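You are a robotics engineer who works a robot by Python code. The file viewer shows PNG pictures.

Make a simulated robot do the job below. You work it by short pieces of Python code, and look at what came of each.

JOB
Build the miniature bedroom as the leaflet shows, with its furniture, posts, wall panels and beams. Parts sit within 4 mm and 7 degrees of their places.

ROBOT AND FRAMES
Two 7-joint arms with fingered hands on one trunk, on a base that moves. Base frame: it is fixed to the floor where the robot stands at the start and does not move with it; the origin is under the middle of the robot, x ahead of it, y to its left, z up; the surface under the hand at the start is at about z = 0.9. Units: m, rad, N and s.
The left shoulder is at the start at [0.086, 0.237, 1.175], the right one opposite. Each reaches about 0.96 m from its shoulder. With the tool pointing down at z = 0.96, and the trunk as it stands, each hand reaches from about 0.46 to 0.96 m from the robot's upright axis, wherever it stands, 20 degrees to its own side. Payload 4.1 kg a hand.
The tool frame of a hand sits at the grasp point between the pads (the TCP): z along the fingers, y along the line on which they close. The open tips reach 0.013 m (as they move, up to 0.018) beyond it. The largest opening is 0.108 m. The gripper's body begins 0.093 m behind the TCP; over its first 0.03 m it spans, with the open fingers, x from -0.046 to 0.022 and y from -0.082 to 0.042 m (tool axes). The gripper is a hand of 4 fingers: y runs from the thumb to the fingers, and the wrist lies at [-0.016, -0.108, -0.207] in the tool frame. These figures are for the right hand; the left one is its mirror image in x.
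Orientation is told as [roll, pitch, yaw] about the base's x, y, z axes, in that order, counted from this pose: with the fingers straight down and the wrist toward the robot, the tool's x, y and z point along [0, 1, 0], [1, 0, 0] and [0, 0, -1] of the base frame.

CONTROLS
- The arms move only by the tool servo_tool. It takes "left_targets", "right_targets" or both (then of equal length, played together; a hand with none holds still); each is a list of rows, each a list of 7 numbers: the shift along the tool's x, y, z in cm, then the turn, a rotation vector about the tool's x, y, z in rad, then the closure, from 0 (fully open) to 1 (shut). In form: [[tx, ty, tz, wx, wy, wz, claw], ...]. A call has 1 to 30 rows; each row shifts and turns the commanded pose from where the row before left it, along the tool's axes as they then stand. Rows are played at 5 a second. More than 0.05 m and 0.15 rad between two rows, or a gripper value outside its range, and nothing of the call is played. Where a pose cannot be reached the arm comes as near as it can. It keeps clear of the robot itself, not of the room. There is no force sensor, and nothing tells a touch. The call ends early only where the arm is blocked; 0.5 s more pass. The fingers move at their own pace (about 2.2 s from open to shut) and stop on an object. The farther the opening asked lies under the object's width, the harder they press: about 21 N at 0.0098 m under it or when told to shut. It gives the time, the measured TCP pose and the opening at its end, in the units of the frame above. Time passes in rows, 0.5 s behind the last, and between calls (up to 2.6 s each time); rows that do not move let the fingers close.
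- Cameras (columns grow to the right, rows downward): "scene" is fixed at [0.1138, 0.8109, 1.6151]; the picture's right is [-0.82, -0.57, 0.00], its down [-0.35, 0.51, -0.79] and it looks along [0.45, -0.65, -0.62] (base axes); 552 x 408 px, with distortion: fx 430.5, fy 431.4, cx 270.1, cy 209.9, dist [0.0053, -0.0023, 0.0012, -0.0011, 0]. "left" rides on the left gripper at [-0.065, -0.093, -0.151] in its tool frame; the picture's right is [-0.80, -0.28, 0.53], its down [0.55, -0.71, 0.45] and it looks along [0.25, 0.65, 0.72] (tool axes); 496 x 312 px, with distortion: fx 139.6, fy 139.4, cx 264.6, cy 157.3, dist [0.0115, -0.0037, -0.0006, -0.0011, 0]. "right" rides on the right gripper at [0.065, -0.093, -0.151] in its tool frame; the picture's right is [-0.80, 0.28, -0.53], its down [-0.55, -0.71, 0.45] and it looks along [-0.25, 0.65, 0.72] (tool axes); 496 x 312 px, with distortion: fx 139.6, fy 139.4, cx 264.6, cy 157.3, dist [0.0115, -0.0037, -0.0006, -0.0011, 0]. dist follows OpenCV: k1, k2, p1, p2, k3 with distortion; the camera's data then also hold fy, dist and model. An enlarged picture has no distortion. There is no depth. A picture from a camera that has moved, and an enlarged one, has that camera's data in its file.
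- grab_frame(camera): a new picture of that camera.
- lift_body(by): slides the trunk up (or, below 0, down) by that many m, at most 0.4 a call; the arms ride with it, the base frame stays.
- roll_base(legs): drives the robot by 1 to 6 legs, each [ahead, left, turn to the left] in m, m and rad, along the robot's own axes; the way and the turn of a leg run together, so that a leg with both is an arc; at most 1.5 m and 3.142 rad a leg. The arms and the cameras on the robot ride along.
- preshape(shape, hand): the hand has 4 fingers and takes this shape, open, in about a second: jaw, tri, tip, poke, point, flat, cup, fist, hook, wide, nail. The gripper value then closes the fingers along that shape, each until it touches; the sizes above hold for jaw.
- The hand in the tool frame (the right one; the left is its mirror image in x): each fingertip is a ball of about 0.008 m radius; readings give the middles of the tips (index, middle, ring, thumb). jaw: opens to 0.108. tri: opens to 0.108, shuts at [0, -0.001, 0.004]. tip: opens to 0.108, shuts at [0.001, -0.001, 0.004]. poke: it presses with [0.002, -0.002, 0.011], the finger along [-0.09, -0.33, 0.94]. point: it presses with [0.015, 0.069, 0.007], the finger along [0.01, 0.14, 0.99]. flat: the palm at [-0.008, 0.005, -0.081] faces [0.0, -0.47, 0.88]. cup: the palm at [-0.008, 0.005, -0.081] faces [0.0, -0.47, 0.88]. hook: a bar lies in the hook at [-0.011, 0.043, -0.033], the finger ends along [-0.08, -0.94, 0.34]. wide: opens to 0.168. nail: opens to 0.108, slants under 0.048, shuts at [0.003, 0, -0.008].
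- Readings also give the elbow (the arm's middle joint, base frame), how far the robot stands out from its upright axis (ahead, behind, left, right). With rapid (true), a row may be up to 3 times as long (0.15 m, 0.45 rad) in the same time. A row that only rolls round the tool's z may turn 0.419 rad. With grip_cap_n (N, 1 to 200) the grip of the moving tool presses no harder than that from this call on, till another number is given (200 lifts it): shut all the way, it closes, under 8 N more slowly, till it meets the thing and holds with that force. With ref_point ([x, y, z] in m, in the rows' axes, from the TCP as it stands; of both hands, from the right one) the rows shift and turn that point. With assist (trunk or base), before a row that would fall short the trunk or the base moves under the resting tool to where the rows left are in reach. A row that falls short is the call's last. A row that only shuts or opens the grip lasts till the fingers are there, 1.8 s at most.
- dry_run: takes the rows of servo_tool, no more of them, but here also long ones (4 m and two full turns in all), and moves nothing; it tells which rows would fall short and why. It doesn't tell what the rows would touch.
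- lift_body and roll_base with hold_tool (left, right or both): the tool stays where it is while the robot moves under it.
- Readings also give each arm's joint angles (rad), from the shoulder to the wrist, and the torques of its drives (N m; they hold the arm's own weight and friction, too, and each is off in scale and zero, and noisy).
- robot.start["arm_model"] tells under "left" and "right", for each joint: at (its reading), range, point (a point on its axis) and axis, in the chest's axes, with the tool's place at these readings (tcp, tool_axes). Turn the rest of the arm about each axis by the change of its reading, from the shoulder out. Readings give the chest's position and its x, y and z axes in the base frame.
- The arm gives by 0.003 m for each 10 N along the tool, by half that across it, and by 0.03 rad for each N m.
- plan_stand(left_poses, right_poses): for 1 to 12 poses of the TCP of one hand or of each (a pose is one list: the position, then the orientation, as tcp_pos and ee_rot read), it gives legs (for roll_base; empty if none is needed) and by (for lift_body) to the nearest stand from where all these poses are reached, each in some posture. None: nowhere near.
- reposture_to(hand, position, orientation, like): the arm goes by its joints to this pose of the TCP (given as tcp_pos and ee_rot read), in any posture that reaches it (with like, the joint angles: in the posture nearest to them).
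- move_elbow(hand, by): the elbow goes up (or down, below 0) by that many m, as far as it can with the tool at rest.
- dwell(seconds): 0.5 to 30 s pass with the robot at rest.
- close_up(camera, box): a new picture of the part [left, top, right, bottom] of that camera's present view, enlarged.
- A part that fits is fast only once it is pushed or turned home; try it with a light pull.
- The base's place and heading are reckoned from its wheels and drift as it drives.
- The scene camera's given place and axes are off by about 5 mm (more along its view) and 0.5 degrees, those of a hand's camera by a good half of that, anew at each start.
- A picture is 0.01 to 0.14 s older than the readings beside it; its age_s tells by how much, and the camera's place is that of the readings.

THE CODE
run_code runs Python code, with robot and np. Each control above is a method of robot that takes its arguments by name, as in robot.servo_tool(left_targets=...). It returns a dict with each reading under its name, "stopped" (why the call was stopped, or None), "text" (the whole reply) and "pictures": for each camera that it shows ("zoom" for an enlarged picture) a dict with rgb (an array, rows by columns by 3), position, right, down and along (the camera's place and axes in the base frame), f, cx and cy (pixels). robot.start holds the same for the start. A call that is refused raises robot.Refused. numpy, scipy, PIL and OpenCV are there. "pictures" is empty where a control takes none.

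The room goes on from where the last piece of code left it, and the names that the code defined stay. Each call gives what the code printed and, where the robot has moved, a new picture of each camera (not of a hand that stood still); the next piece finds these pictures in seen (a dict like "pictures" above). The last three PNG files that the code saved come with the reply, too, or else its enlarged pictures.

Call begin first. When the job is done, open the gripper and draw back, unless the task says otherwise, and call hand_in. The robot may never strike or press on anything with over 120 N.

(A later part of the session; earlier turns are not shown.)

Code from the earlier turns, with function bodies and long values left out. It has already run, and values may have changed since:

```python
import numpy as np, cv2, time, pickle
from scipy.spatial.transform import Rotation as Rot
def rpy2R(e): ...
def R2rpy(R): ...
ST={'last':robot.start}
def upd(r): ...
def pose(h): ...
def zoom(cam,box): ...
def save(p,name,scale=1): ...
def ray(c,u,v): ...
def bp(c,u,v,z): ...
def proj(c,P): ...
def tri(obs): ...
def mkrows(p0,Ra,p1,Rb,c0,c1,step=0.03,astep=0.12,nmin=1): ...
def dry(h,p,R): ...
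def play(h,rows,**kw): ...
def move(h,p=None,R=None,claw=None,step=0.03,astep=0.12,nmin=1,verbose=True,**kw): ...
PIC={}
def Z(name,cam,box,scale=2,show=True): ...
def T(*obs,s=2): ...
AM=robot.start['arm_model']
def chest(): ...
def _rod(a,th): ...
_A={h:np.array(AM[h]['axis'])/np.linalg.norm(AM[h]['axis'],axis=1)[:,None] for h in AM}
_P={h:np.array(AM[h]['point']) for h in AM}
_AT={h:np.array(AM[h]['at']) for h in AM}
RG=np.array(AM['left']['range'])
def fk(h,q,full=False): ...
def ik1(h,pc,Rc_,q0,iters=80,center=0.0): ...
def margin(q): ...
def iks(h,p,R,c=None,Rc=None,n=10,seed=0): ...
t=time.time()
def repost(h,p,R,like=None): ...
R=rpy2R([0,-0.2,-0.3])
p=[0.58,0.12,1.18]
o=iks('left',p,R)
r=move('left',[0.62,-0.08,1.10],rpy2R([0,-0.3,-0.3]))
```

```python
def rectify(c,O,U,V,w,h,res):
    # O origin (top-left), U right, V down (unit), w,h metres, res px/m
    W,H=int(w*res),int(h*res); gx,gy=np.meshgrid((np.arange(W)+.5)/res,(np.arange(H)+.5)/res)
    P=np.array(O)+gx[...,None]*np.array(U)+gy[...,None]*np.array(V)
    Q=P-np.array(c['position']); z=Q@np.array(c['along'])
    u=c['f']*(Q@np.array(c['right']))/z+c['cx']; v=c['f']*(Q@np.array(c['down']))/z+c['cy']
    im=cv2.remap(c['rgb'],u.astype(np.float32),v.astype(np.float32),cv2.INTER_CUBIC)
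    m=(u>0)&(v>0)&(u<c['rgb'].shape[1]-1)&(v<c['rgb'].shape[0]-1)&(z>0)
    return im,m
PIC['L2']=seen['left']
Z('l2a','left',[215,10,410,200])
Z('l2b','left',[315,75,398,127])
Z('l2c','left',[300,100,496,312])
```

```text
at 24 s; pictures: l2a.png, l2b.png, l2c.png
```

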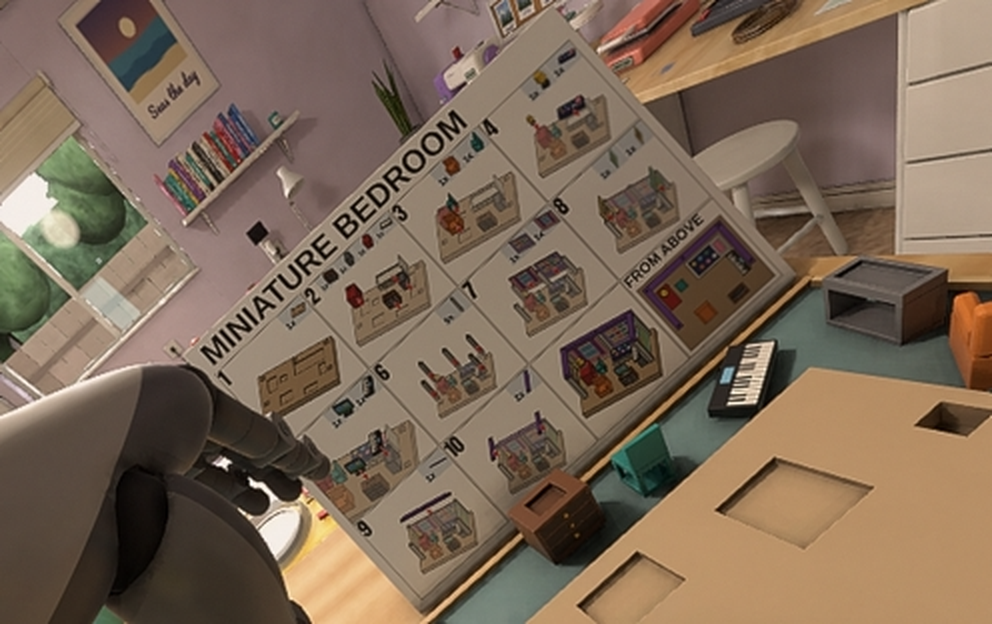

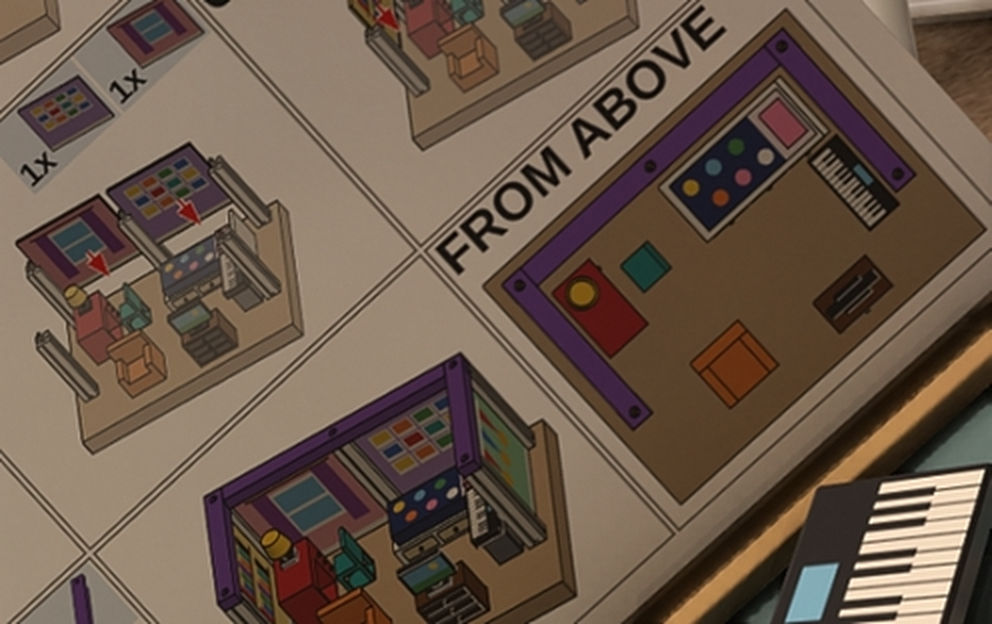

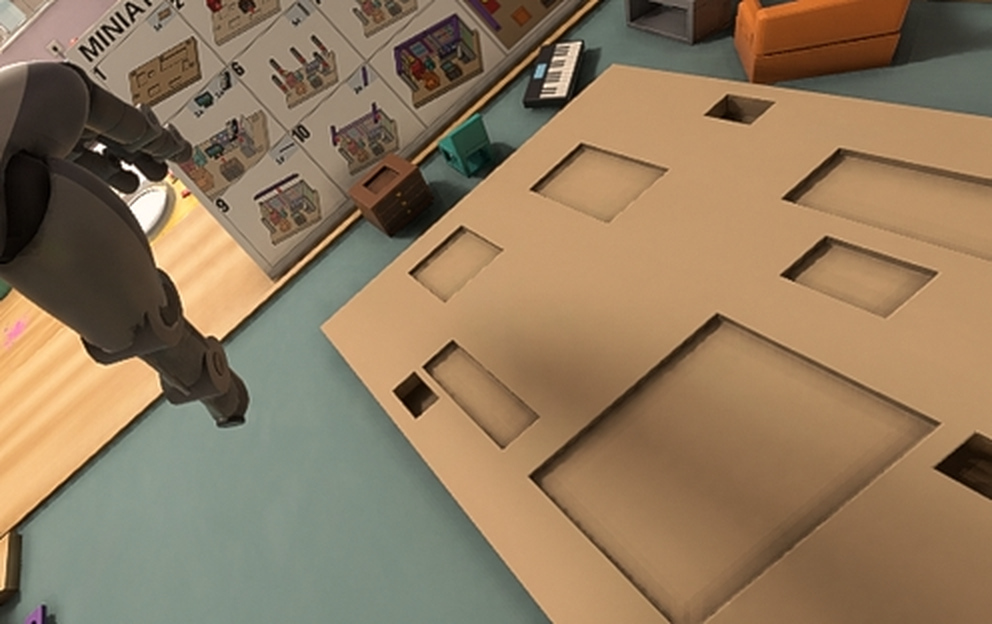

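```python
print(dry('left',[0.67,-0.19,1.05],rpy2R([0,0,-0.35])))
r=move('left',[0.67,-0.19,1.05],rpy2R([0,0,-0.35])); print(r['left_joint angles'])
def cam(c):
    return robot.grab_frame(camera=c)['pictures'][c]
def lookbox(c,P,mag):
    H,W=c['rgb'].shape[:2]; u,v=proj(c,P)[0]; w,h=W/mag,H/mag
    l=int(round(np.clip(u-w/2,0,W-w))); t=int(round(np.clip(v-h/2,0,H-h)))
    return [l,t,min(W,l+int(round(w))),min(H,t+int(round(h)))]
c=cam('left'); PIC['L3']=c
Z('l3a','left',[215,10,420,200])
```

```text
every row is in reach
left fingertips at the last pose, as now bent (base frame): [[0.724, -0.221, 1.049], [0.731, -0.203, 1.049], [0.737, -0.186, 1.053], [0.615, -0.164, 1.049]]
left at [ 0.6699 -0.1914  1.0533] err mm [-0.1 -1.4  3.3] rot err [-0.004  -0.0081  0.001 ] w 0.1077 t 25.6
[1.644, 0.3, -1.265, 1.515, 1.019, -1.346, 1.258]
at 26 s; pictures: scene, left, l3a.png
```

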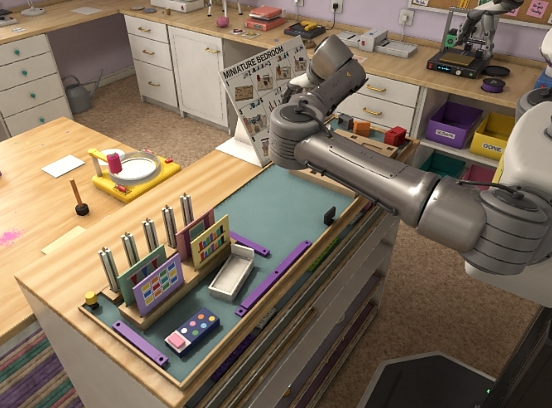

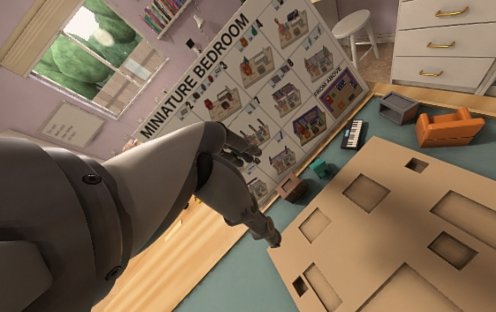

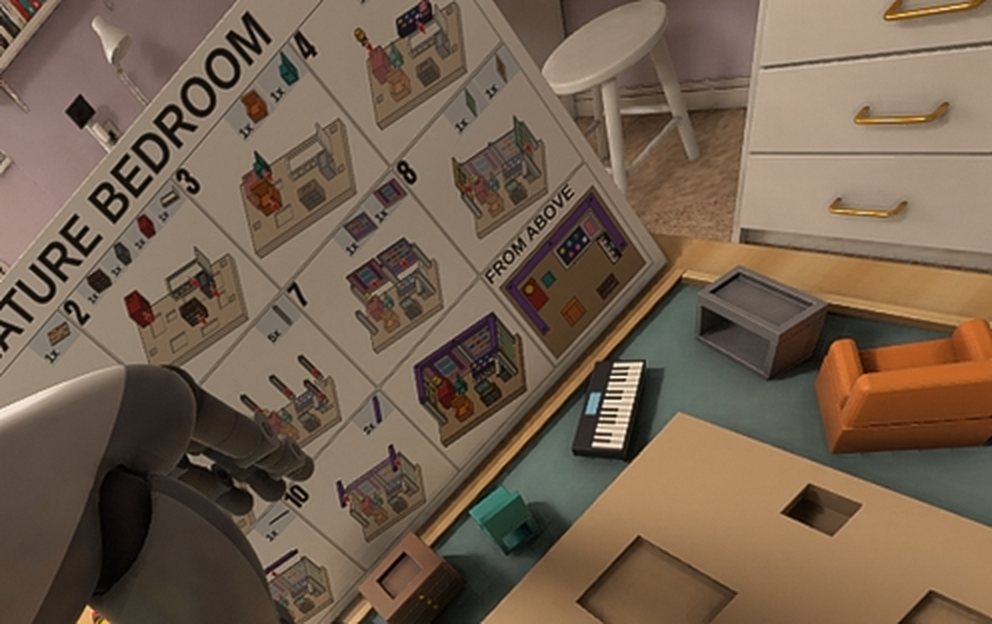

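```python
print(T(('l2a',795,272),('l3a',667,261),('r_leaf',673,600)))
print(T(('l2a',421,614),('r_leaf',178,391)))
print(T(('l2a',556,6),('r_leaf',815,308)))
BL=T(('l2a',421,614),('r_leaf',178,391))[0]; BR=T(('l2a',795,272),('l3a',667,261),('r_leaf',673,600))[0]; TR=T(('l2a',556,6),('r_leaf',815,308))[0]
LU=(BR-BL); LW=np.linalg.norm(LU); LU/=LW; LV=BR-TR; LV-=LU*(LV@LU); LH=np.linalg.norm(LV); LV/=LH; LO=BL-LV*LH
print(LW,LH)
def leafpanel(camn,i,j,res=6000):
    w=(LW-0.016)/4; h=(LH-0.05)/3
    O=LO+LU*(0.008+w*j-0.004)+LV*(0.042+h*i-0.004)
    c=cam(camn); out=np.zeros((int((h+0.008)*res),int((w+0.008)*res),3),np.uint8)
    for mag,pts in ((3,[(0.5,0.5)]),(6,[(0.27,0.3),(0.73,0.3),(0.27,0.73),(0.73,0.73),(0.5,0.55)])):
        for a,b in pts:
            z=zoom(camn,lookbox(c,O+LU*w*a+LV*h*b,mag))
            im,m=rectify(z,O,LU,LV,w+0.008,h+0.008,res); out[m]=im[m]
    return np.clip(out.astype(float)*1.55,0,255).astype(np.uint8)
LP={}
for k,(i,j) in {'2':(0,1),'3':(0,2),'4':(0,3),'7':(1,2),'8':(1,3),'fin':(2,2),'top':(2,3),'10':(2,1)}.items():
    LP[k]=leafpanel('left',i,j)
save(np.hstack([LP['fin'],LP['top']]),'a.png'); save(np.hstack([LP['2'],LP['3']]),'b.png'); save(np.hstack([LP['4'],LP['8']]),'c.png')
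```

```text
(array([ 0.7429, -0.5152,  0.8968]), [1.64, 3.69, 2.09])
(array([ 0.763 , -0.0773,  0.8888]), [0.33, 0.33])
(array([ 0.8732, -0.4984,  1.1692]), [1.44, 1.44])
0.4384905310304028 0.30197608445596746
at 26 s; pictures: a.png, b.png, c.png
```

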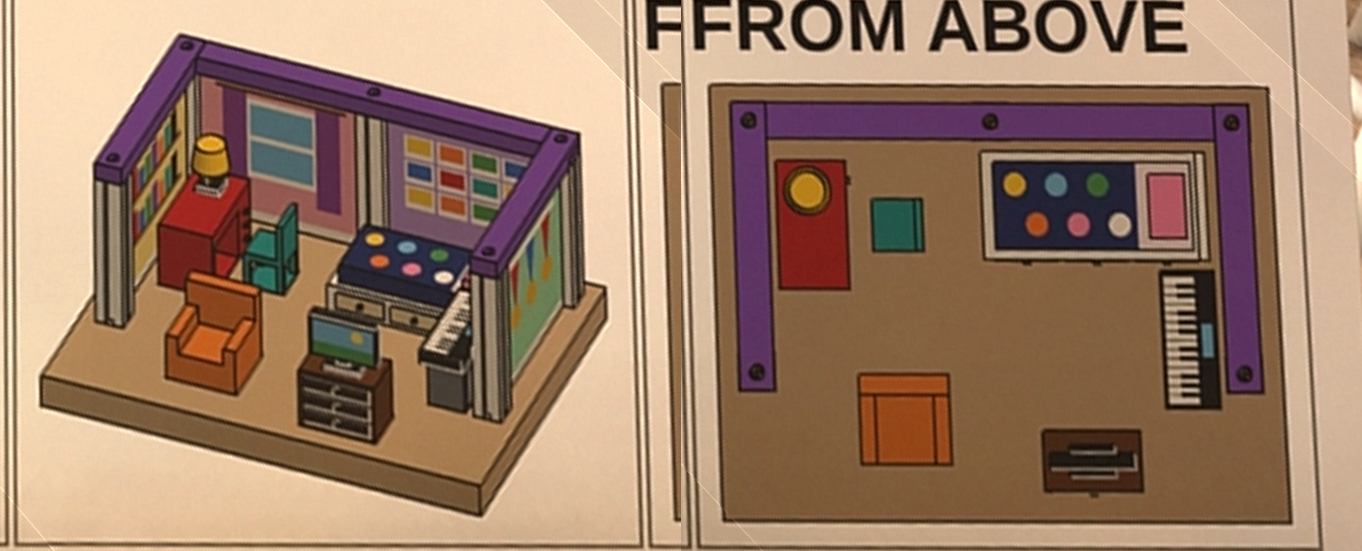

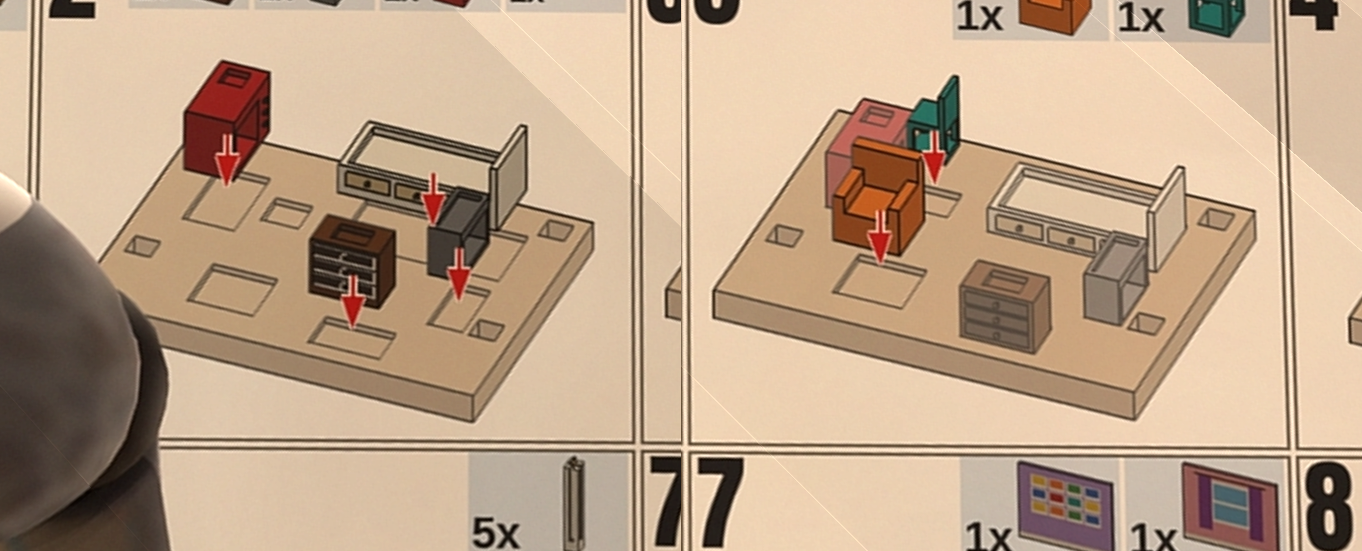

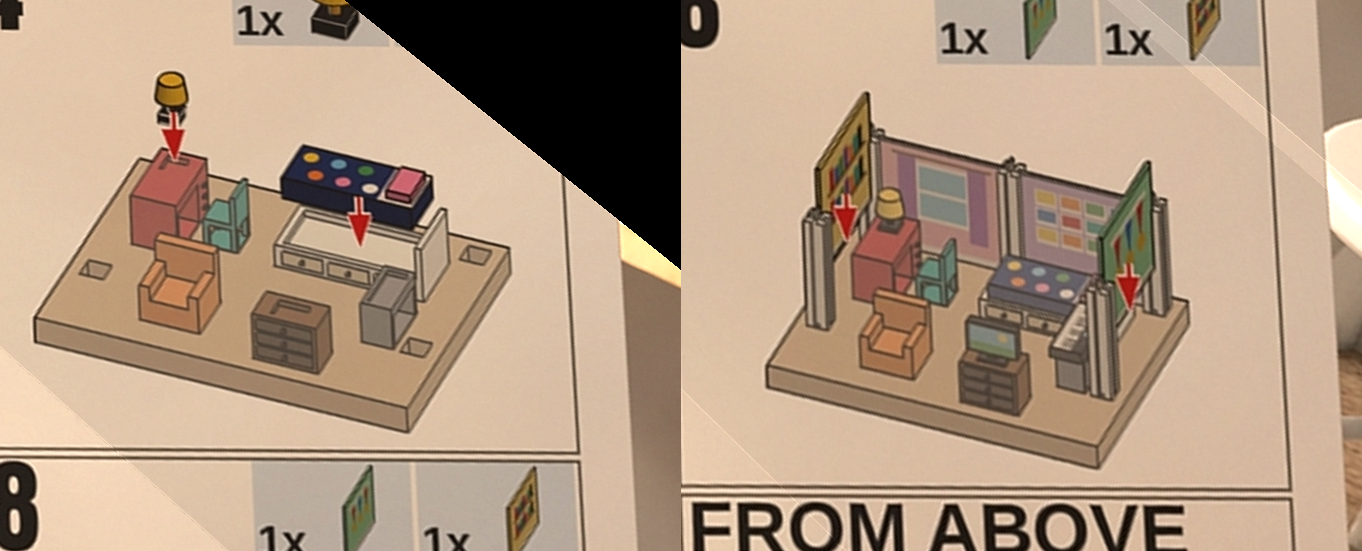

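```python
VIEWS={}
def shoot(name,camn,targets=None,mag=6,region=None):
    # targets: world points; region: list of world points whose bounding box is tiled
    c=cam(camn); H,W=c['rgb'].shape[:2]; tiles=[]; boxes=[]
    w,h=W/mag,H/mag
    pts=[]
    if region is not None: pts+=list(region)
    if targets is not None:
        for P in targets:
            if (np.array(P)-c['position'])@c['along']<0.02: continue
            u,v=proj(c,P)[0]
            if 0<u<W and 0<v<H: boxes.append(lookbox(c,P,mag))
    if len(pts):
        pts=np.array(pts); pts=pts[(pts-c['position'])@c['along']>0.02]
        uv=proj(c,pts); uv=uv[(uv[:,0]>0)&(uv[:,0]<W)&(uv[:,1]>0)&(uv[:,1]<H)]
        if len(uv):
            u0,v0=uv.min(0)-0.07*h; sx,sy=0.86*w,0.8*h
            for i,j in sorted({(int((u-u0)//sx),int((v-v0)//sy)) for u,v in uv}):
                l=int(np.clip(u0+i*sx-0.07*w,0,W-w)); t=int(np.clip(v0+j*sy-0.1*h,0,H-h))
                boxes.append([l,t,min(W,l+int(round(w))),min(H,t+int(round(h)))])
    for b in boxes: tiles.append(zoom(camn,b))
    V=VIEWS.setdefault(name,dict(cam=camn,full=c,tiles=[],reading={k:v for k,v in ST['last'].items() if k not in('pictures','text')}))
    V['tiles']+=tiles
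    return V
def grid(x0,x1,y0,y1,z,d=0.01):
    return [[x,y,z] for x in np.arange(x0,x1+1e-6,d) for y in np.arange(y0,y1+1e-6,d)]
PLATE_REG=grid(0.43,0.67,-0.385,-0.075,0.93)
SMALL=dict(dresser=[0.715,-0.2,0.925],chair=[0.705,-0.27,0.925],keyb=[0.705,-0.385,0.91],stand=[0.69,-0.47,0.92],arm=[0.61,-0.45,0.925],desk=[0.49,-0.46,0.925])
t=time.time()
V=shoot('L3','left',region=PLATE_REG,mag=3); print(len(V['tiles']),time.time()-t)
V=shoot('L3','left',targets=SMALL.values(),mag=6); print(len(V['tiles']),time.time()-t)
def sheet(ims,name,cols=2,scale=1):
    ims=[i['rgb'] if isinstance(i,dict) else i for i in ims]
    h=max(i.shape[0] for i in ims); w=max(i.shape[1] for i in ims); rows=(len(ims)+cols-1)//cols
    out=np.zeros((rows*h,cols*w,3),np.uint8)
    for k,i in enumerate(ims): out[(k//cols)*h:(k//cols)*h+i.shape[0],(k%cols)*w:(k%cols)*w+i.shape[1]]=i
    save(out,name,scale)
sheet(V['tiles'][-6:],'a.png',3)
save(np.hstack([LP['7'],LP['10']]),'b.png')
p,R=pose('left'); c=V['full']; print(R.T@(c['position']-p), R.T@np.array([c['right'],c['down'],c['along']]).T)
for n in ('L2',): pass
c=robot.start['pictures']['left']; p=np.array(robot.start['left_tcp_pos']); R=rpy2R(robot.start['left_ee_rot']); print(R.T@(c['position']-p), R.T@np.array([c['right'],c['down'],c['along']]).T)
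print(V['full']['position'].tolist(),V['full']['right'].tolist(),V['tiles'][0]['f'],V['tiles'][0]['cx'])
```

```text
6 6.180721282958984
11 11.289354085922241
[-0.0657 -0.0929 -0.1497] [[-0.7976  0.5498  0.2481]
 [-0.2833 -0.7047  0.6506]
 [ 0.5324  0.4485  0.7178]]
[-0.0661 -0.0943 -0.1522] [[-0.7979  0.5488  0.2493]
 [-0.2825 -0.7058  0.6498]
 [ 0.5325  0.4481  0.7181]]
[0.5589, -0.2208, 1.2022] [-0.5347, -0.6548, -0.5341] 418.7 75.1
at 26 s; pictures: a.png, b.png
```

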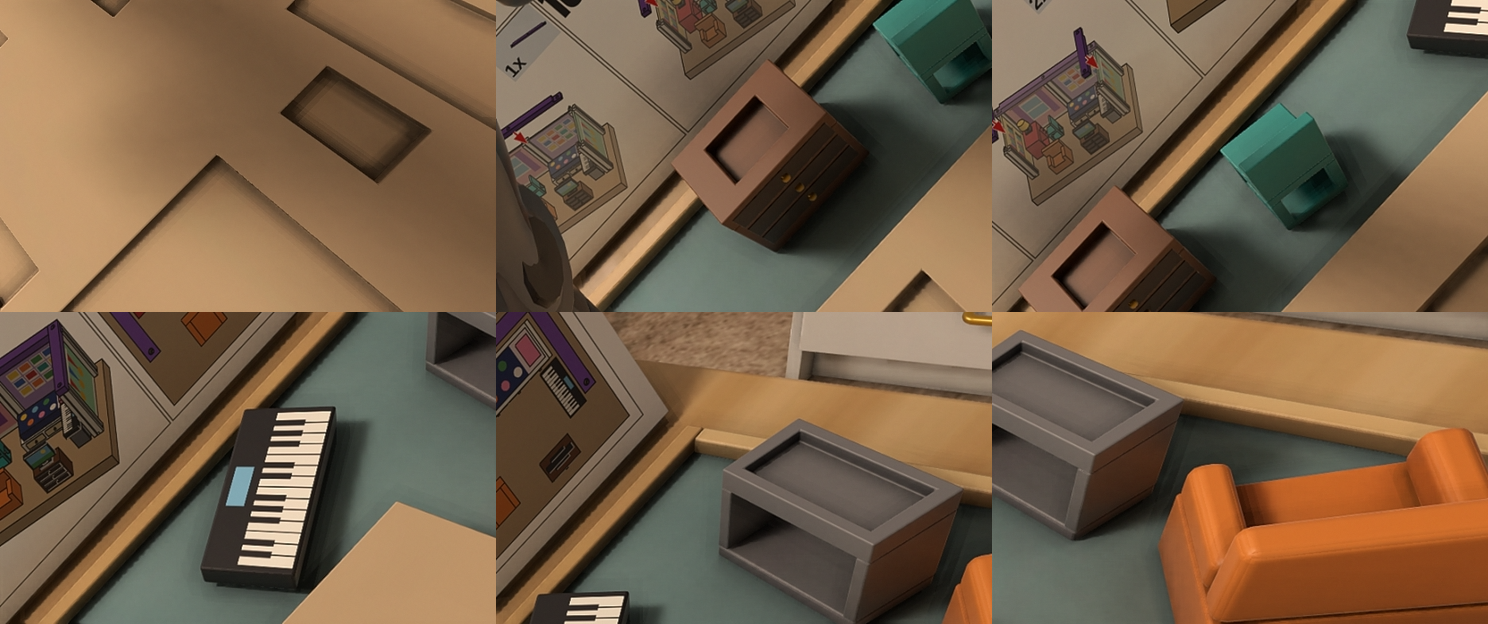

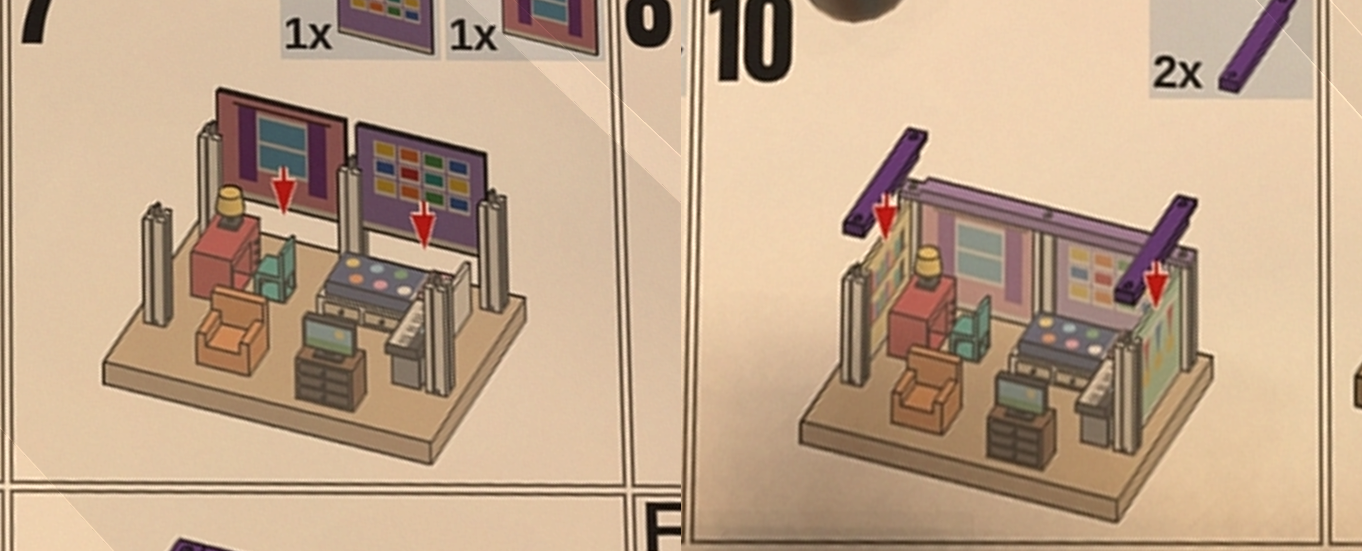

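```python
def camtool(h,c=None):
    c=c or cam(h); p,R=pose(h)
    return R.T@(c['position']-p)
for name,p,e in [('L4',[0.66,-0.10,1.05],[0,0,0.25]),('L5',[0.60,-0.20,1.10],[0,0.35,-0.2]),('L6',[0.55,-0.22,1.08],[0,0.2,-0.9])]:
    print(dry('left',p,rpy2R(e)).split('\n')[0])
r=move('left',[0.66,-0.10,1.05],rpy2R([0,0,0.15])); print(r['left_joint angles'])
V=shoot('L4','left',region=PLATE_REG,mag=3); shoot('L4','left',targets=SMALL.values(),mag=6); print(camtool('left',V['full']))
for k,(i,j) in {'5':(1,0),'6':(1,1),'9':(2,0)}.items(): LP[k]=leafpanel('left',i,j)
sheet([LP['5'],LP['6'],LP['9']],'a.png',2)
```

```text
every row is in reach
every row is in reach
every row is in reach
left at [ 0.6599 -0.0992  1.0476] err mm [-0.1  0.8 -2.4] rot err [-0.0087 -0.0023 -0.    ] w 0.1077 t 27.0
[1.609, 0.412, -1.265, 1.703, 0.998, -1.676, 1.726]
[-0.0656 -0.0937 -0.1526]
at 27 s; pictures: scene, left, a.png
```

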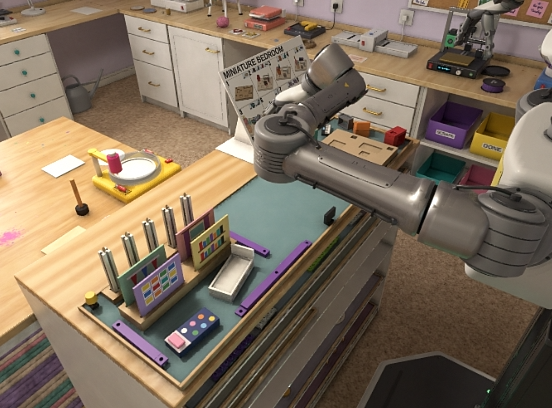

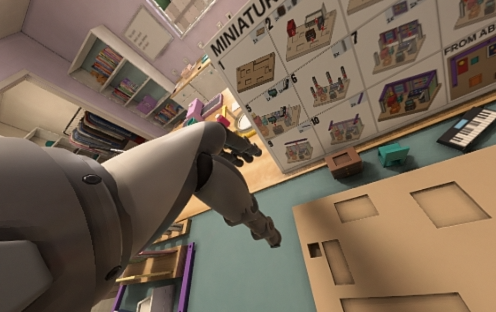

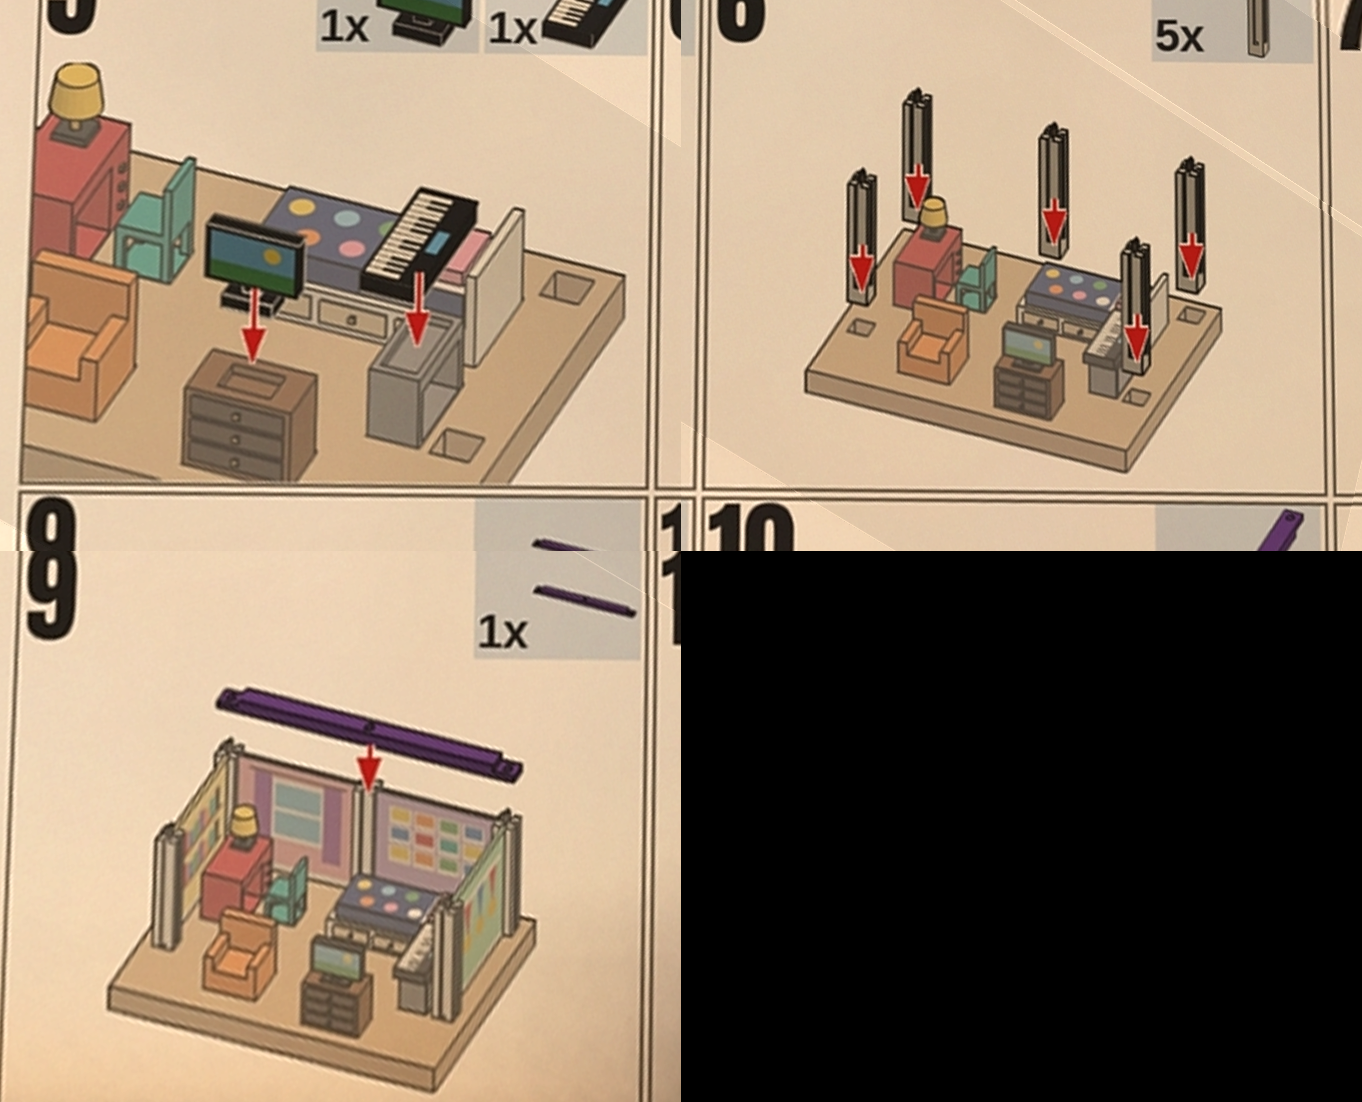

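```python
for name,p,e in [('L5',[0.60,-0.20,1.10],[0,0.35,-0.2]),('L6',[0.55,-0.22,1.08],[0,0.2,-0.9]),('L7',[0.64,-0.20,1.07],[0,0,-1.5]),('L8',[0.56,-0.02,1.05],[-0.2,0,-0.7])]:
    d=dry('left',p,rpy2R(e)).split('\n')[0]; print(d)
    if not d.startswith('every'): continue
    r=move('left',p,rpy2R(e)); print(r['left_joint angles'])
    V=shoot(name,'left',region=PLATE_REG,mag=3.5); shoot(name,'left',targets=SMALL.values(),mag=6); print(camtool('left',V['full']),len(V['tiles']))
sheet([VIEWS[n]['full'] for n in ('L5','L6','L7','L8') if n in VIEWS],'a.png',2)
```

```text
every row is in reach
left at [ 0.5995 -0.2016  1.0991] err mm [-0.5 -1.6 -0.9] rot err [ 0.0122  0.0036 -0.0071] w 0.1077 t 28.4
[1.765, 0.183, -1.101, 1.323, 1.395, -1.674, 1.267]
[-0.0656 -0.0932 -0.1505] 12
every row is in reach
left at [ 0.5521 -0.2176  1.0807] err mm [2.1 2.4 0.7] rot err [-0.0067 -0.0028  0.0004] w 0.1077 t 30.0
[1.646, 0.253, -1.065, 1.628, 1.316, -1.449, 0.796]
[-0.0673 -0.0942 -0.1502] 12
every row is in reach
left at [ 0.6366 -0.2015  1.0691] err mm [-3.4 -1.5 -0.9] rot err [-0.0019 -0.0011  0.002 ] w 0.1077 t 31.6
[1.531, 0.269, -0.93, 1.344, 1.545, -1.25, -0.168]
[-0.0651 -0.0936 -0.1514] 12
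every row is in reach
left at [ 0.5632 -0.022   1.0512] err mm [ 3.2 -2.   1.2] rot err [-0.     0.     0.001] w 0.1077 t 33.5
[1.244, 0.77, -0.915, 2.166, 1.187, -1.3, 0.97]
[-0.0651 -0.0953 -0.1511] 10
at 34 s; pictures: scene, left, a.png
```

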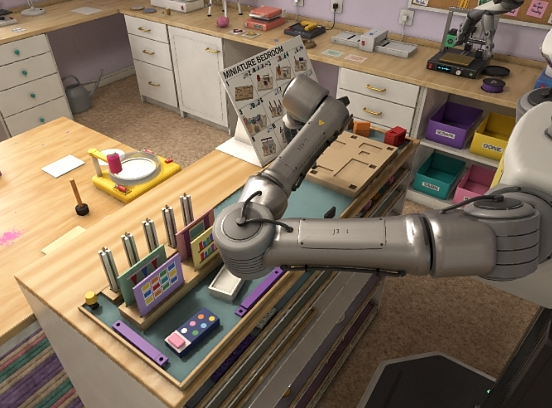

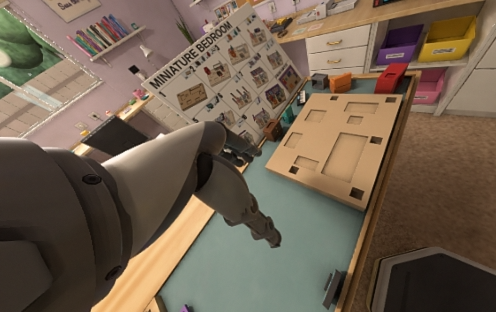

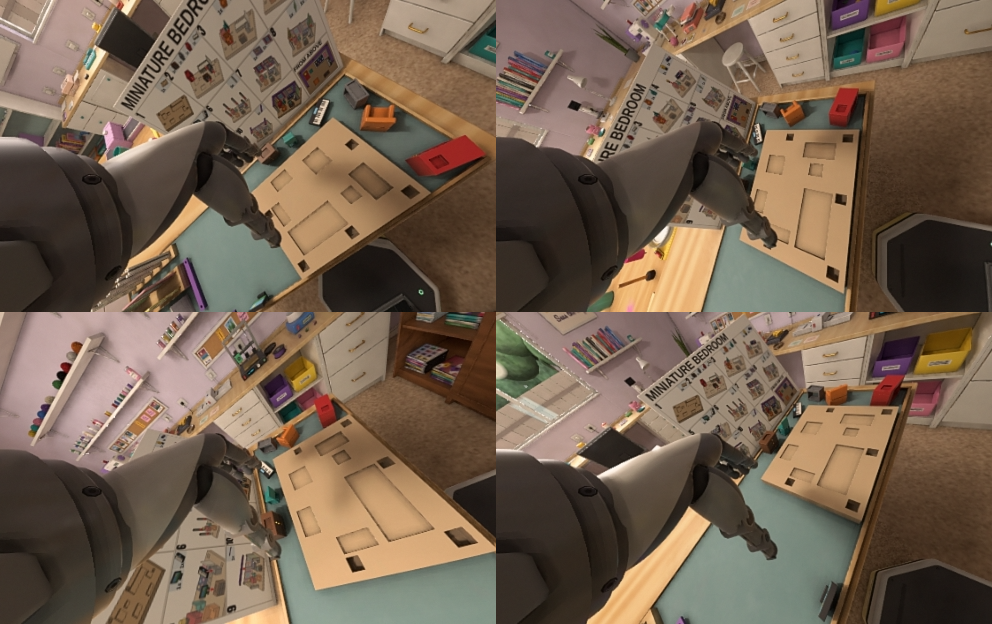

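```python
LEFTP=dict(tv=[0.47,0.03,0.92],bed=[0.565,0.28,0.915],matt=[0.54,0.45,0.915],lamp=[0.745,0.535,0.92])
LEFT_REG=grid(0.45,0.76,0.10,0.55,0.91)+grid(0.62,0.76,0.2,0.5,1.01)
r=move('left',[0.58,0.05,1.14],rpy2R([0,0,-0.5]))
for name,p,e in [('M1',[0.60,0.22,1.10],[0,0.1,-0.4]),('M2',[0.62,0.42,1.10],[0,0.2,0.0]),('M3',[0.60,0.60,1.10],[0,0.1,-0.3]),('M4',[0.78,0.52,1.12],[0,0.1,-1.0])]:
    d=dry('left',p,rpy2R(e)).split('\n')[0]; print(d)
    if not d.startswith('every'): continue
    r=move('left',p,rpy2R(e)); print(r['left_joint angles'])
    V=shoot(name,'left',region=LEFT_REG,mag=4); shoot(name,'left',targets=LEFTP.values(),mag=6); print(camtool('left',V['full']),len(V['tiles']))
sheet([VIEWS[n]['full'] for n in ('M1','M2','M3','M4') if n in VIEWS],'a.png',2)
```

```text
left at [0.5776 0.0519 1.1408] err mm [-2.4  1.9  0.8] rot err [-0.0013  0.0018  0.003 ] w 0.1077 t 34.9
every row is in reach
left at [0.6001 0.2202 1.1004] err mm [0.1 0.2 0.4] rot err [0.0017 0.0015 0.0009] w 0.1077 t 36.6
[1.208, 1.215, -0.773, 2.159, 1.386, -1.45, 0.799]
[-0.0654 -0.0928 -0.1511] 12
every row is in reach
left at [0.6233 0.4178 1.1012] err mm [ 3.3 -2.2  1.2] rot err [ 0.001  -0.003  -0.0002] w 0.1077 t 39.0
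[1.115, 1.447, -0.756, 1.894, 1.457, -1.47, 0.719]
[-0.0656 -0.0938 -0.1514] 14
every row is in reach
left at [0.5986 0.6029 1.0977] err mm [-1.4  2.9 -2.3] rot err [-0.0018 -0.0026 -0.0059] w 0.1077 t 41.0
[0.913, 1.646, -0.651, 1.52, 1.799, -1.253, -0.145]
[-0.0655 -0.0921 -0.1523] 14
left hand would fall short: row 5 (row 5: the arm is stretched; short by 0.04 m and 0.14 rad; no clear posture reaches the last pose from here; it does with the base 0.071 m ahead and 0.071 to the left; it does with the tool turned by [0.279, -0.436, -0.052] rad about the base axes; with assist the robot looks for a place from which the rows are in reach)
at 41 s; pictures: scene, left, a.png
```

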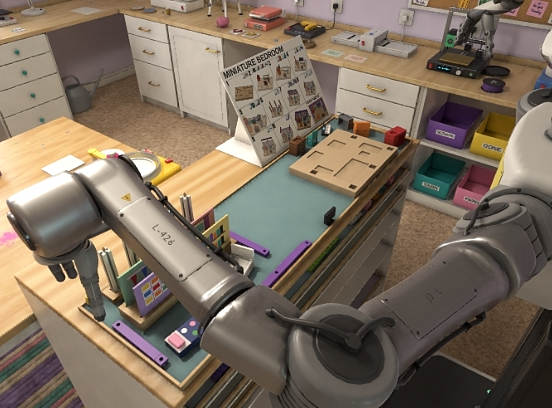

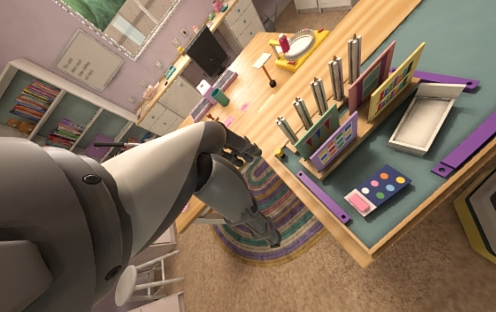

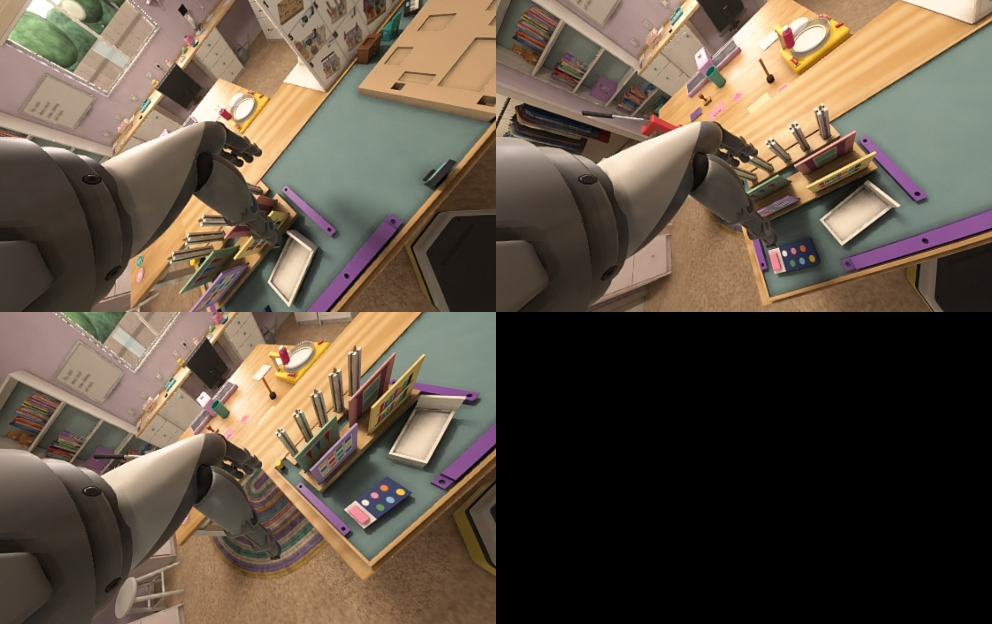

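```python
r=move('left',[0.36,0.72,1.14],rpy2R([0,0,0.7]))
r=move('left',[0.12,0.82,1.05],rpy2R([0,0,1.2])); print(r['left_joint angles'])
V=shoot('S1','scene',region=grid(0.43,0.77,-0.52,-0.075,0.93)+LEFT_REG+grid(0.45,0.5,-0.02,0.06,0.92),mag=6); print(len(V['tiles']))
for p,e in [([0.52,-0.50,1.12],[0,0,0.2]),([0.62,-0.42,1.07],[0,0,1.0])]:
    for o in iks('right',p,rpy2R(e)): print(e,o)
print(r['right_joint angles'])
```

```text
left at [0.3605 0.719  1.1437] err mm [ 0.5 -1.   3.7] rot err [ 0.0008  0.0006 -0.    ] w 0.1077 t 43.4
left at [0.2587 0.7612 1.1043] err mm [138.7 -58.8  54.3] rot err [-0.0013  0.0019 -0.285 ] w 0.1077 t 45.1
[1.403, 2.56, -1.6, 2.082, 1.403, -0.97, 0.864]
19
[1.347, 2.466, -1.122, 1.965, -1.372, 1.234, -2.608]
at 45 s; pictures: scene, left, 286_zoom.png, 287_zoom.png, 288_zoom.png
```

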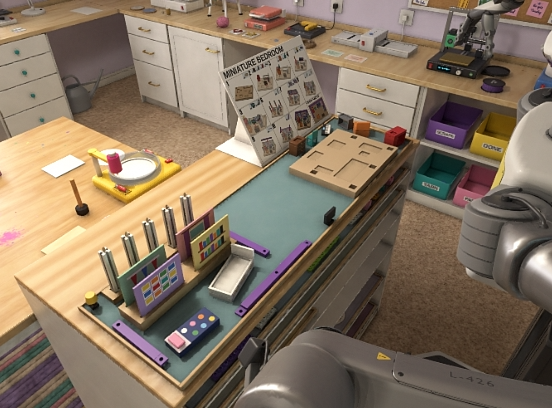

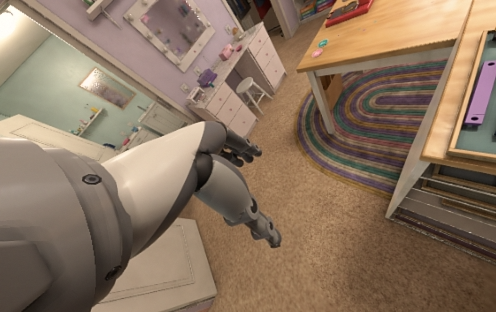

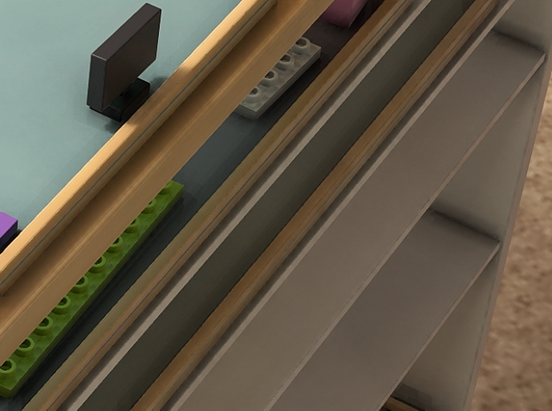

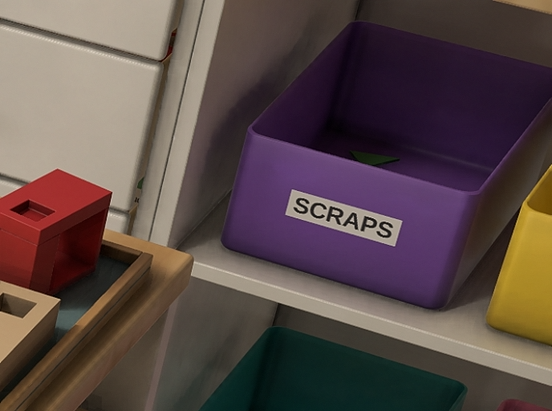

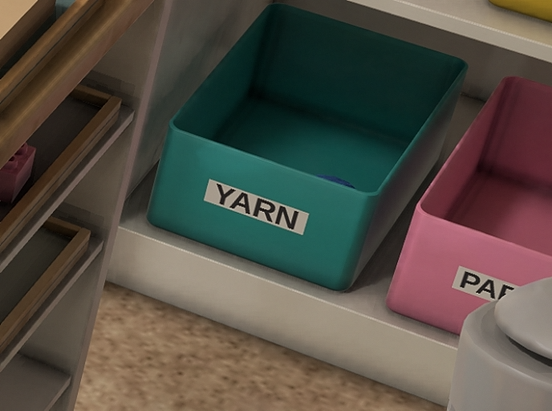

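```python
print(ST['last']['text'][:600])
c,Rc=chest(); print(c,Rc)
q,e,pts=ik1('right',Rc.T@(np.array([0.52,-0.5,1.12])-c),Rc.T@rpy2R([0,0,0.2]),_AT['right'],60,0.3); print(q,e)
q,e,pts=ik1('right',Rc.T@(np.array([0.52,-0.5,1.12])-c),Rc.T@rpy2R([0,0,0.2]),_AT['right'],60,0.0); print(q,e)
print(AM['right']['range'])
save(seen['scene'],'a.png',0.2)
```

```text
time_s: 45.1
left_tcp_pos: [0.2587, 0.7612, 1.1043]
left_ee_rot: [0.001, 0.002, 0.915]
left_gripper_width: 0.1077
left_shape: jaw
left_fingertips: [[-0.0092, 0.0607, 0.0046], [0.0088, 0.062, 0.0041], [0.0279, 0.0617, 0.0008], [0.0062, -0.0605, 0.0018]]
left_joint angles: [1.403, 2.56, -1.6, 2.082, 1.403, -0.97, 0.864]
left_joint torques: [-2.64, 1.8, 9.82, -3.5, -1.27, 0.39, -0.04]
left_elbow: [-0.1229, 0.5263, 1.3147]
left hand out of reach, approached as far as the arm can: row 5 (row 5: joint 2 at its end (1 is at the shoulder); short by 0.021 m and 0.035 rad)
right_tcp_pos: [0.3316, -0.578
[0.0003 0.0005 1.1692] [[ 1.      0.0001  0.0006]
 [-0.0001  1.     -0.0002]
 [-0.0006  0.0002  1.    ]]
[ 1.075   1.941  -1.037   1.7036 -1.1451  0.945  -3.002 ] 0.08734940871126008
[ 0.9357  1.9426 -0.9006  1.699  -1.1351  0.9418 -3.002 ] 0.08805592178370183
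[[-1.15192, 2.96706], [-0.40143, 2.56563], [-2.56563, 2.56563], [0.03491, 2.51327], [-2.86234, 2.86234], [-2.00713, 2.00713], [-3.00197, 3.00197]]
at 45 s; pictures: a.png
```

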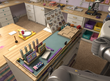

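```python
def flip(q):
    q=np.array(q,float).copy(); q[4]+= -np.pi if q[4]>0 else np.pi; q[5]*=-1; q[6]+= -np.pi if q[6]>0 else np.pi; return q
QN=np.array([1.3,1.0,-0.85,2.0,1.3,-1.4,0.9])
def iks(h,p,R,c=None,Rc=None,n=5,seed=0):
    if c is None: c,Rc=chest()
    if Rc is None: Rc=np.eye(3)
    pc=Rc.T@(np.array(p)-c); Rl=Rc.T@R; rng=np.random.default_rng(seed); out=[]
    seeds=[np.array(ST['last'][h+'_joint angles']),QN,flip(QN)]
    for _ in range(n):
        s=QN+rng.normal(0,1,7)*[.5,.5,.6,.3,.6,.4,1.5]; seeds+=[s,flip(s)]
    for s in seeds:
        q,e,pts=ik1(h,pc,Rl,np.clip(s,RG[:,0],RG[:,1]),50,0.3)
        if e<1e-3 and not any(np.abs(q-o[1]).max()<0.3 for o in out): out.append((round(margin(q),2),q,c+Rc@pts[3]))
    return sorted(out,key=lambda o:-o[0])
for p,e in [([0.52,-0.50,1.12],[0,0,0.2]),([0.62,-0.42,1.07],[0,0,1.0]),([0.45,-0.55,1.2],[0,0,-0.2])]:
    for o in iks('right',p,rpy2R(e)): print(e,o)
def play(h,rows,**kw):
    r=None
    for i in range(0,len(rows),30):
        r=upd(robot.servo_tool(**{h+'_targets':rows[i:i+30]},**kw))
        bad=[l for l in r['text'].split('\n') if 'out of reach' in l or 'blocked' in l or 'short' in l]
        ST['bad']=bool(r['stopped'] or bad)
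        if ST['bad']:
            print('!!! STOPPED',r['stopped'],bad); break
    return r
```

```text
[0, 0, 0.2] (0.47, array([-0.0129,  1.7247,  0.3265,  2.047 ,  1.6446, -1.1651,  0.3504]), array([ 0.0946, -0.6167,  1.2375]))
[0, 0, 0.2] (0.43, array([ 0.7537,  2.0008, -0.6418,  2.0851,  1.802 , -0.8766,  0.3027]), array([ 0.0776, -0.5914,  1.3257]))
[0, 0, 0.2] (0.4, array([ 1.4506,  1.9737, -1.3147,  2.1099,  1.7327, -0.9325,  0.319 ]), array([ 0.0791, -0.5983,  1.3095]))
[0, 0, 1.0] (0.76, array([ 1.219 ,  1.5206, -0.9958,  1.6693,  2.1001, -1.1519, -0.5979]), array([ 0.2386, -0.5816,  1.2508]))
[0, 0, 1.0] (0.69, array([ 0.9385,  1.4122, -0.5681,  1.6731,  1.9353, -1.3167, -0.5129]), array([ 0.2481, -0.5838,  1.1936]))
[0, 0, 1.0] (0.68, array([ 0.9862,  1.3942, -0.758 ,  1.283 , -1.0933,  1.3299,  2.2263]), array([ 0.2591, -0.5785,  1.1921]))
[0, 0, -0.2] (0.43, array([-0.345 ,  1.6608,  0.9227,  2.0798,  1.5518, -1.5303,  0.6724]), array([ 0.0575, -0.6194,  1.2267]))
[0, 0, -0.2] (0.37, array([ 1.1471,  2.1951, -0.8888,  2.1444,  1.7592, -1.0899,  0.6255]), array([ 0.0033, -0.5729,  1.3468]))
[0, 0, -0.2] (0.35, array([ 1.6443,  2.1367, -1.2888,  2.1603,  1.6642, -1.2366,  0.6478]), array([ 0.0154, -0.5924,  1.3062]))
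[0, 0, -0.2] (0.15, array([-0.3099,  1.6948,  0.8772,  1.6672, -1.5586,  1.5135, -2.8513]), array([ 0.065 , -0.6176,  1.2376]))
[0, 0, -0.2] (0.11, array([ 1.6323,  2.1039, -1.3257,  1.7538, -1.3714,  1.2487, -2.8915]), array([ 0.0282, -0.5944,  1.3071]))
at 45 s; pictures: none, as the robot has not moved
```

```python
repost('right',[0.47,-0.54,1.2],rpy2R([0,0,0.0]),[1.1,1.9,-0.9,2.1,1.75,-1.1,0.5])
for name,p,e in [('R2',[0.55,-0.50,1.08],[0,0,0.2]),('R3',[0.62,-0.42,1.07],[0,0,1.0]),('R4',[0.66,-0.52,1.05],[0,0.15,-0.1]),('R5',[0.58,-0.33,1.10],[0,0.35,0.1]),('R6',[0.62,-0.30,1.07],[0,0,1.5])]:
    d=dry('right',p,rpy2R(e)).split('\n')[0]; print(d)
    if not d.startswith('every'): continue
    r=move('right',p,rpy2R(e)); print(r['right_joint angles'])
    V=shoot(name,'right',region=PLATE_REG,mag=4); shoot(name,'right',targets=SMALL.values(),mag=6); print(camtool('right',V['full']),len(V['tiles']))
sheet([VIEWS[n]['full'] for n in ('R2','R3','R4','R5','R6') if n in VIEWS],'a.png',3)
```

```text
repost None [ 0.4701 -0.5394  1.1999] [1.3, 2.124, -0.99, 2.08, 1.841, -1.115, 0.396] [0.0294, -0.5842, 1.326] 50.0
every row is in reach
right at [ 0.5504 -0.5023  1.0813] err mm [ 0.4 -2.3  1.3] rot err [ 0.0006  0.0022 -0.008 ] w 0.1078 t 51.5
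[1.15, 1.911, -1.112, 2.07, 1.669, -0.845, 0.346]
[ 0.0639 -0.0919 -0.151 ] 13
every row is in reach
right at [ 0.6206 -0.4186  1.0695] err mm [ 0.6  1.4 -0.5] rot err [ 0.0051 -0.0032  0.006 ] w 0.1078 t 53.3
[1.248, 1.546, -1.035, 1.693, 2.128, -1.129, -0.613]
[ 0.0648 -0.0918 -0.1515] 12
every row is in reach
right at [ 0.6599 -0.5174  1.0511] err mm [-0.1  2.6  1.1] rot err [-0.0002 -0.002  -0.004 ] w 0.1078 t 55.7
[1.314, 1.545, -1.243, 1.684, 1.496, -1.115, 0.606]
[ 0.0642 -0.0922 -0.1521] 17
every row is in reach
right at [ 0.5785 -0.3339  1.0996] err mm [-1.5 -3.9 -0.4] rot err [-0.0037 -0.0004  0.0044] w 0.1078 t 57.6
[1.506, 1.454, -1.185, 2.025, 1.663, -1.438, 0.822]
[ 0.0656 -0.0931 -0.1517] 13
every row is in reach
right at [ 0.6195 -0.2967  1.0715] err mm [-0.5  3.3  1.5] rot err [-0.0011 -0.0009  0.    ] w 0.1078 t 60.5
[1.299, 1.309, -0.951, 1.679, 2.18, -1.335, -0.826]
[ 0.0638 -0.0927 -0.1512] 11
at 60 s; pictures: scene, right, a.png
```

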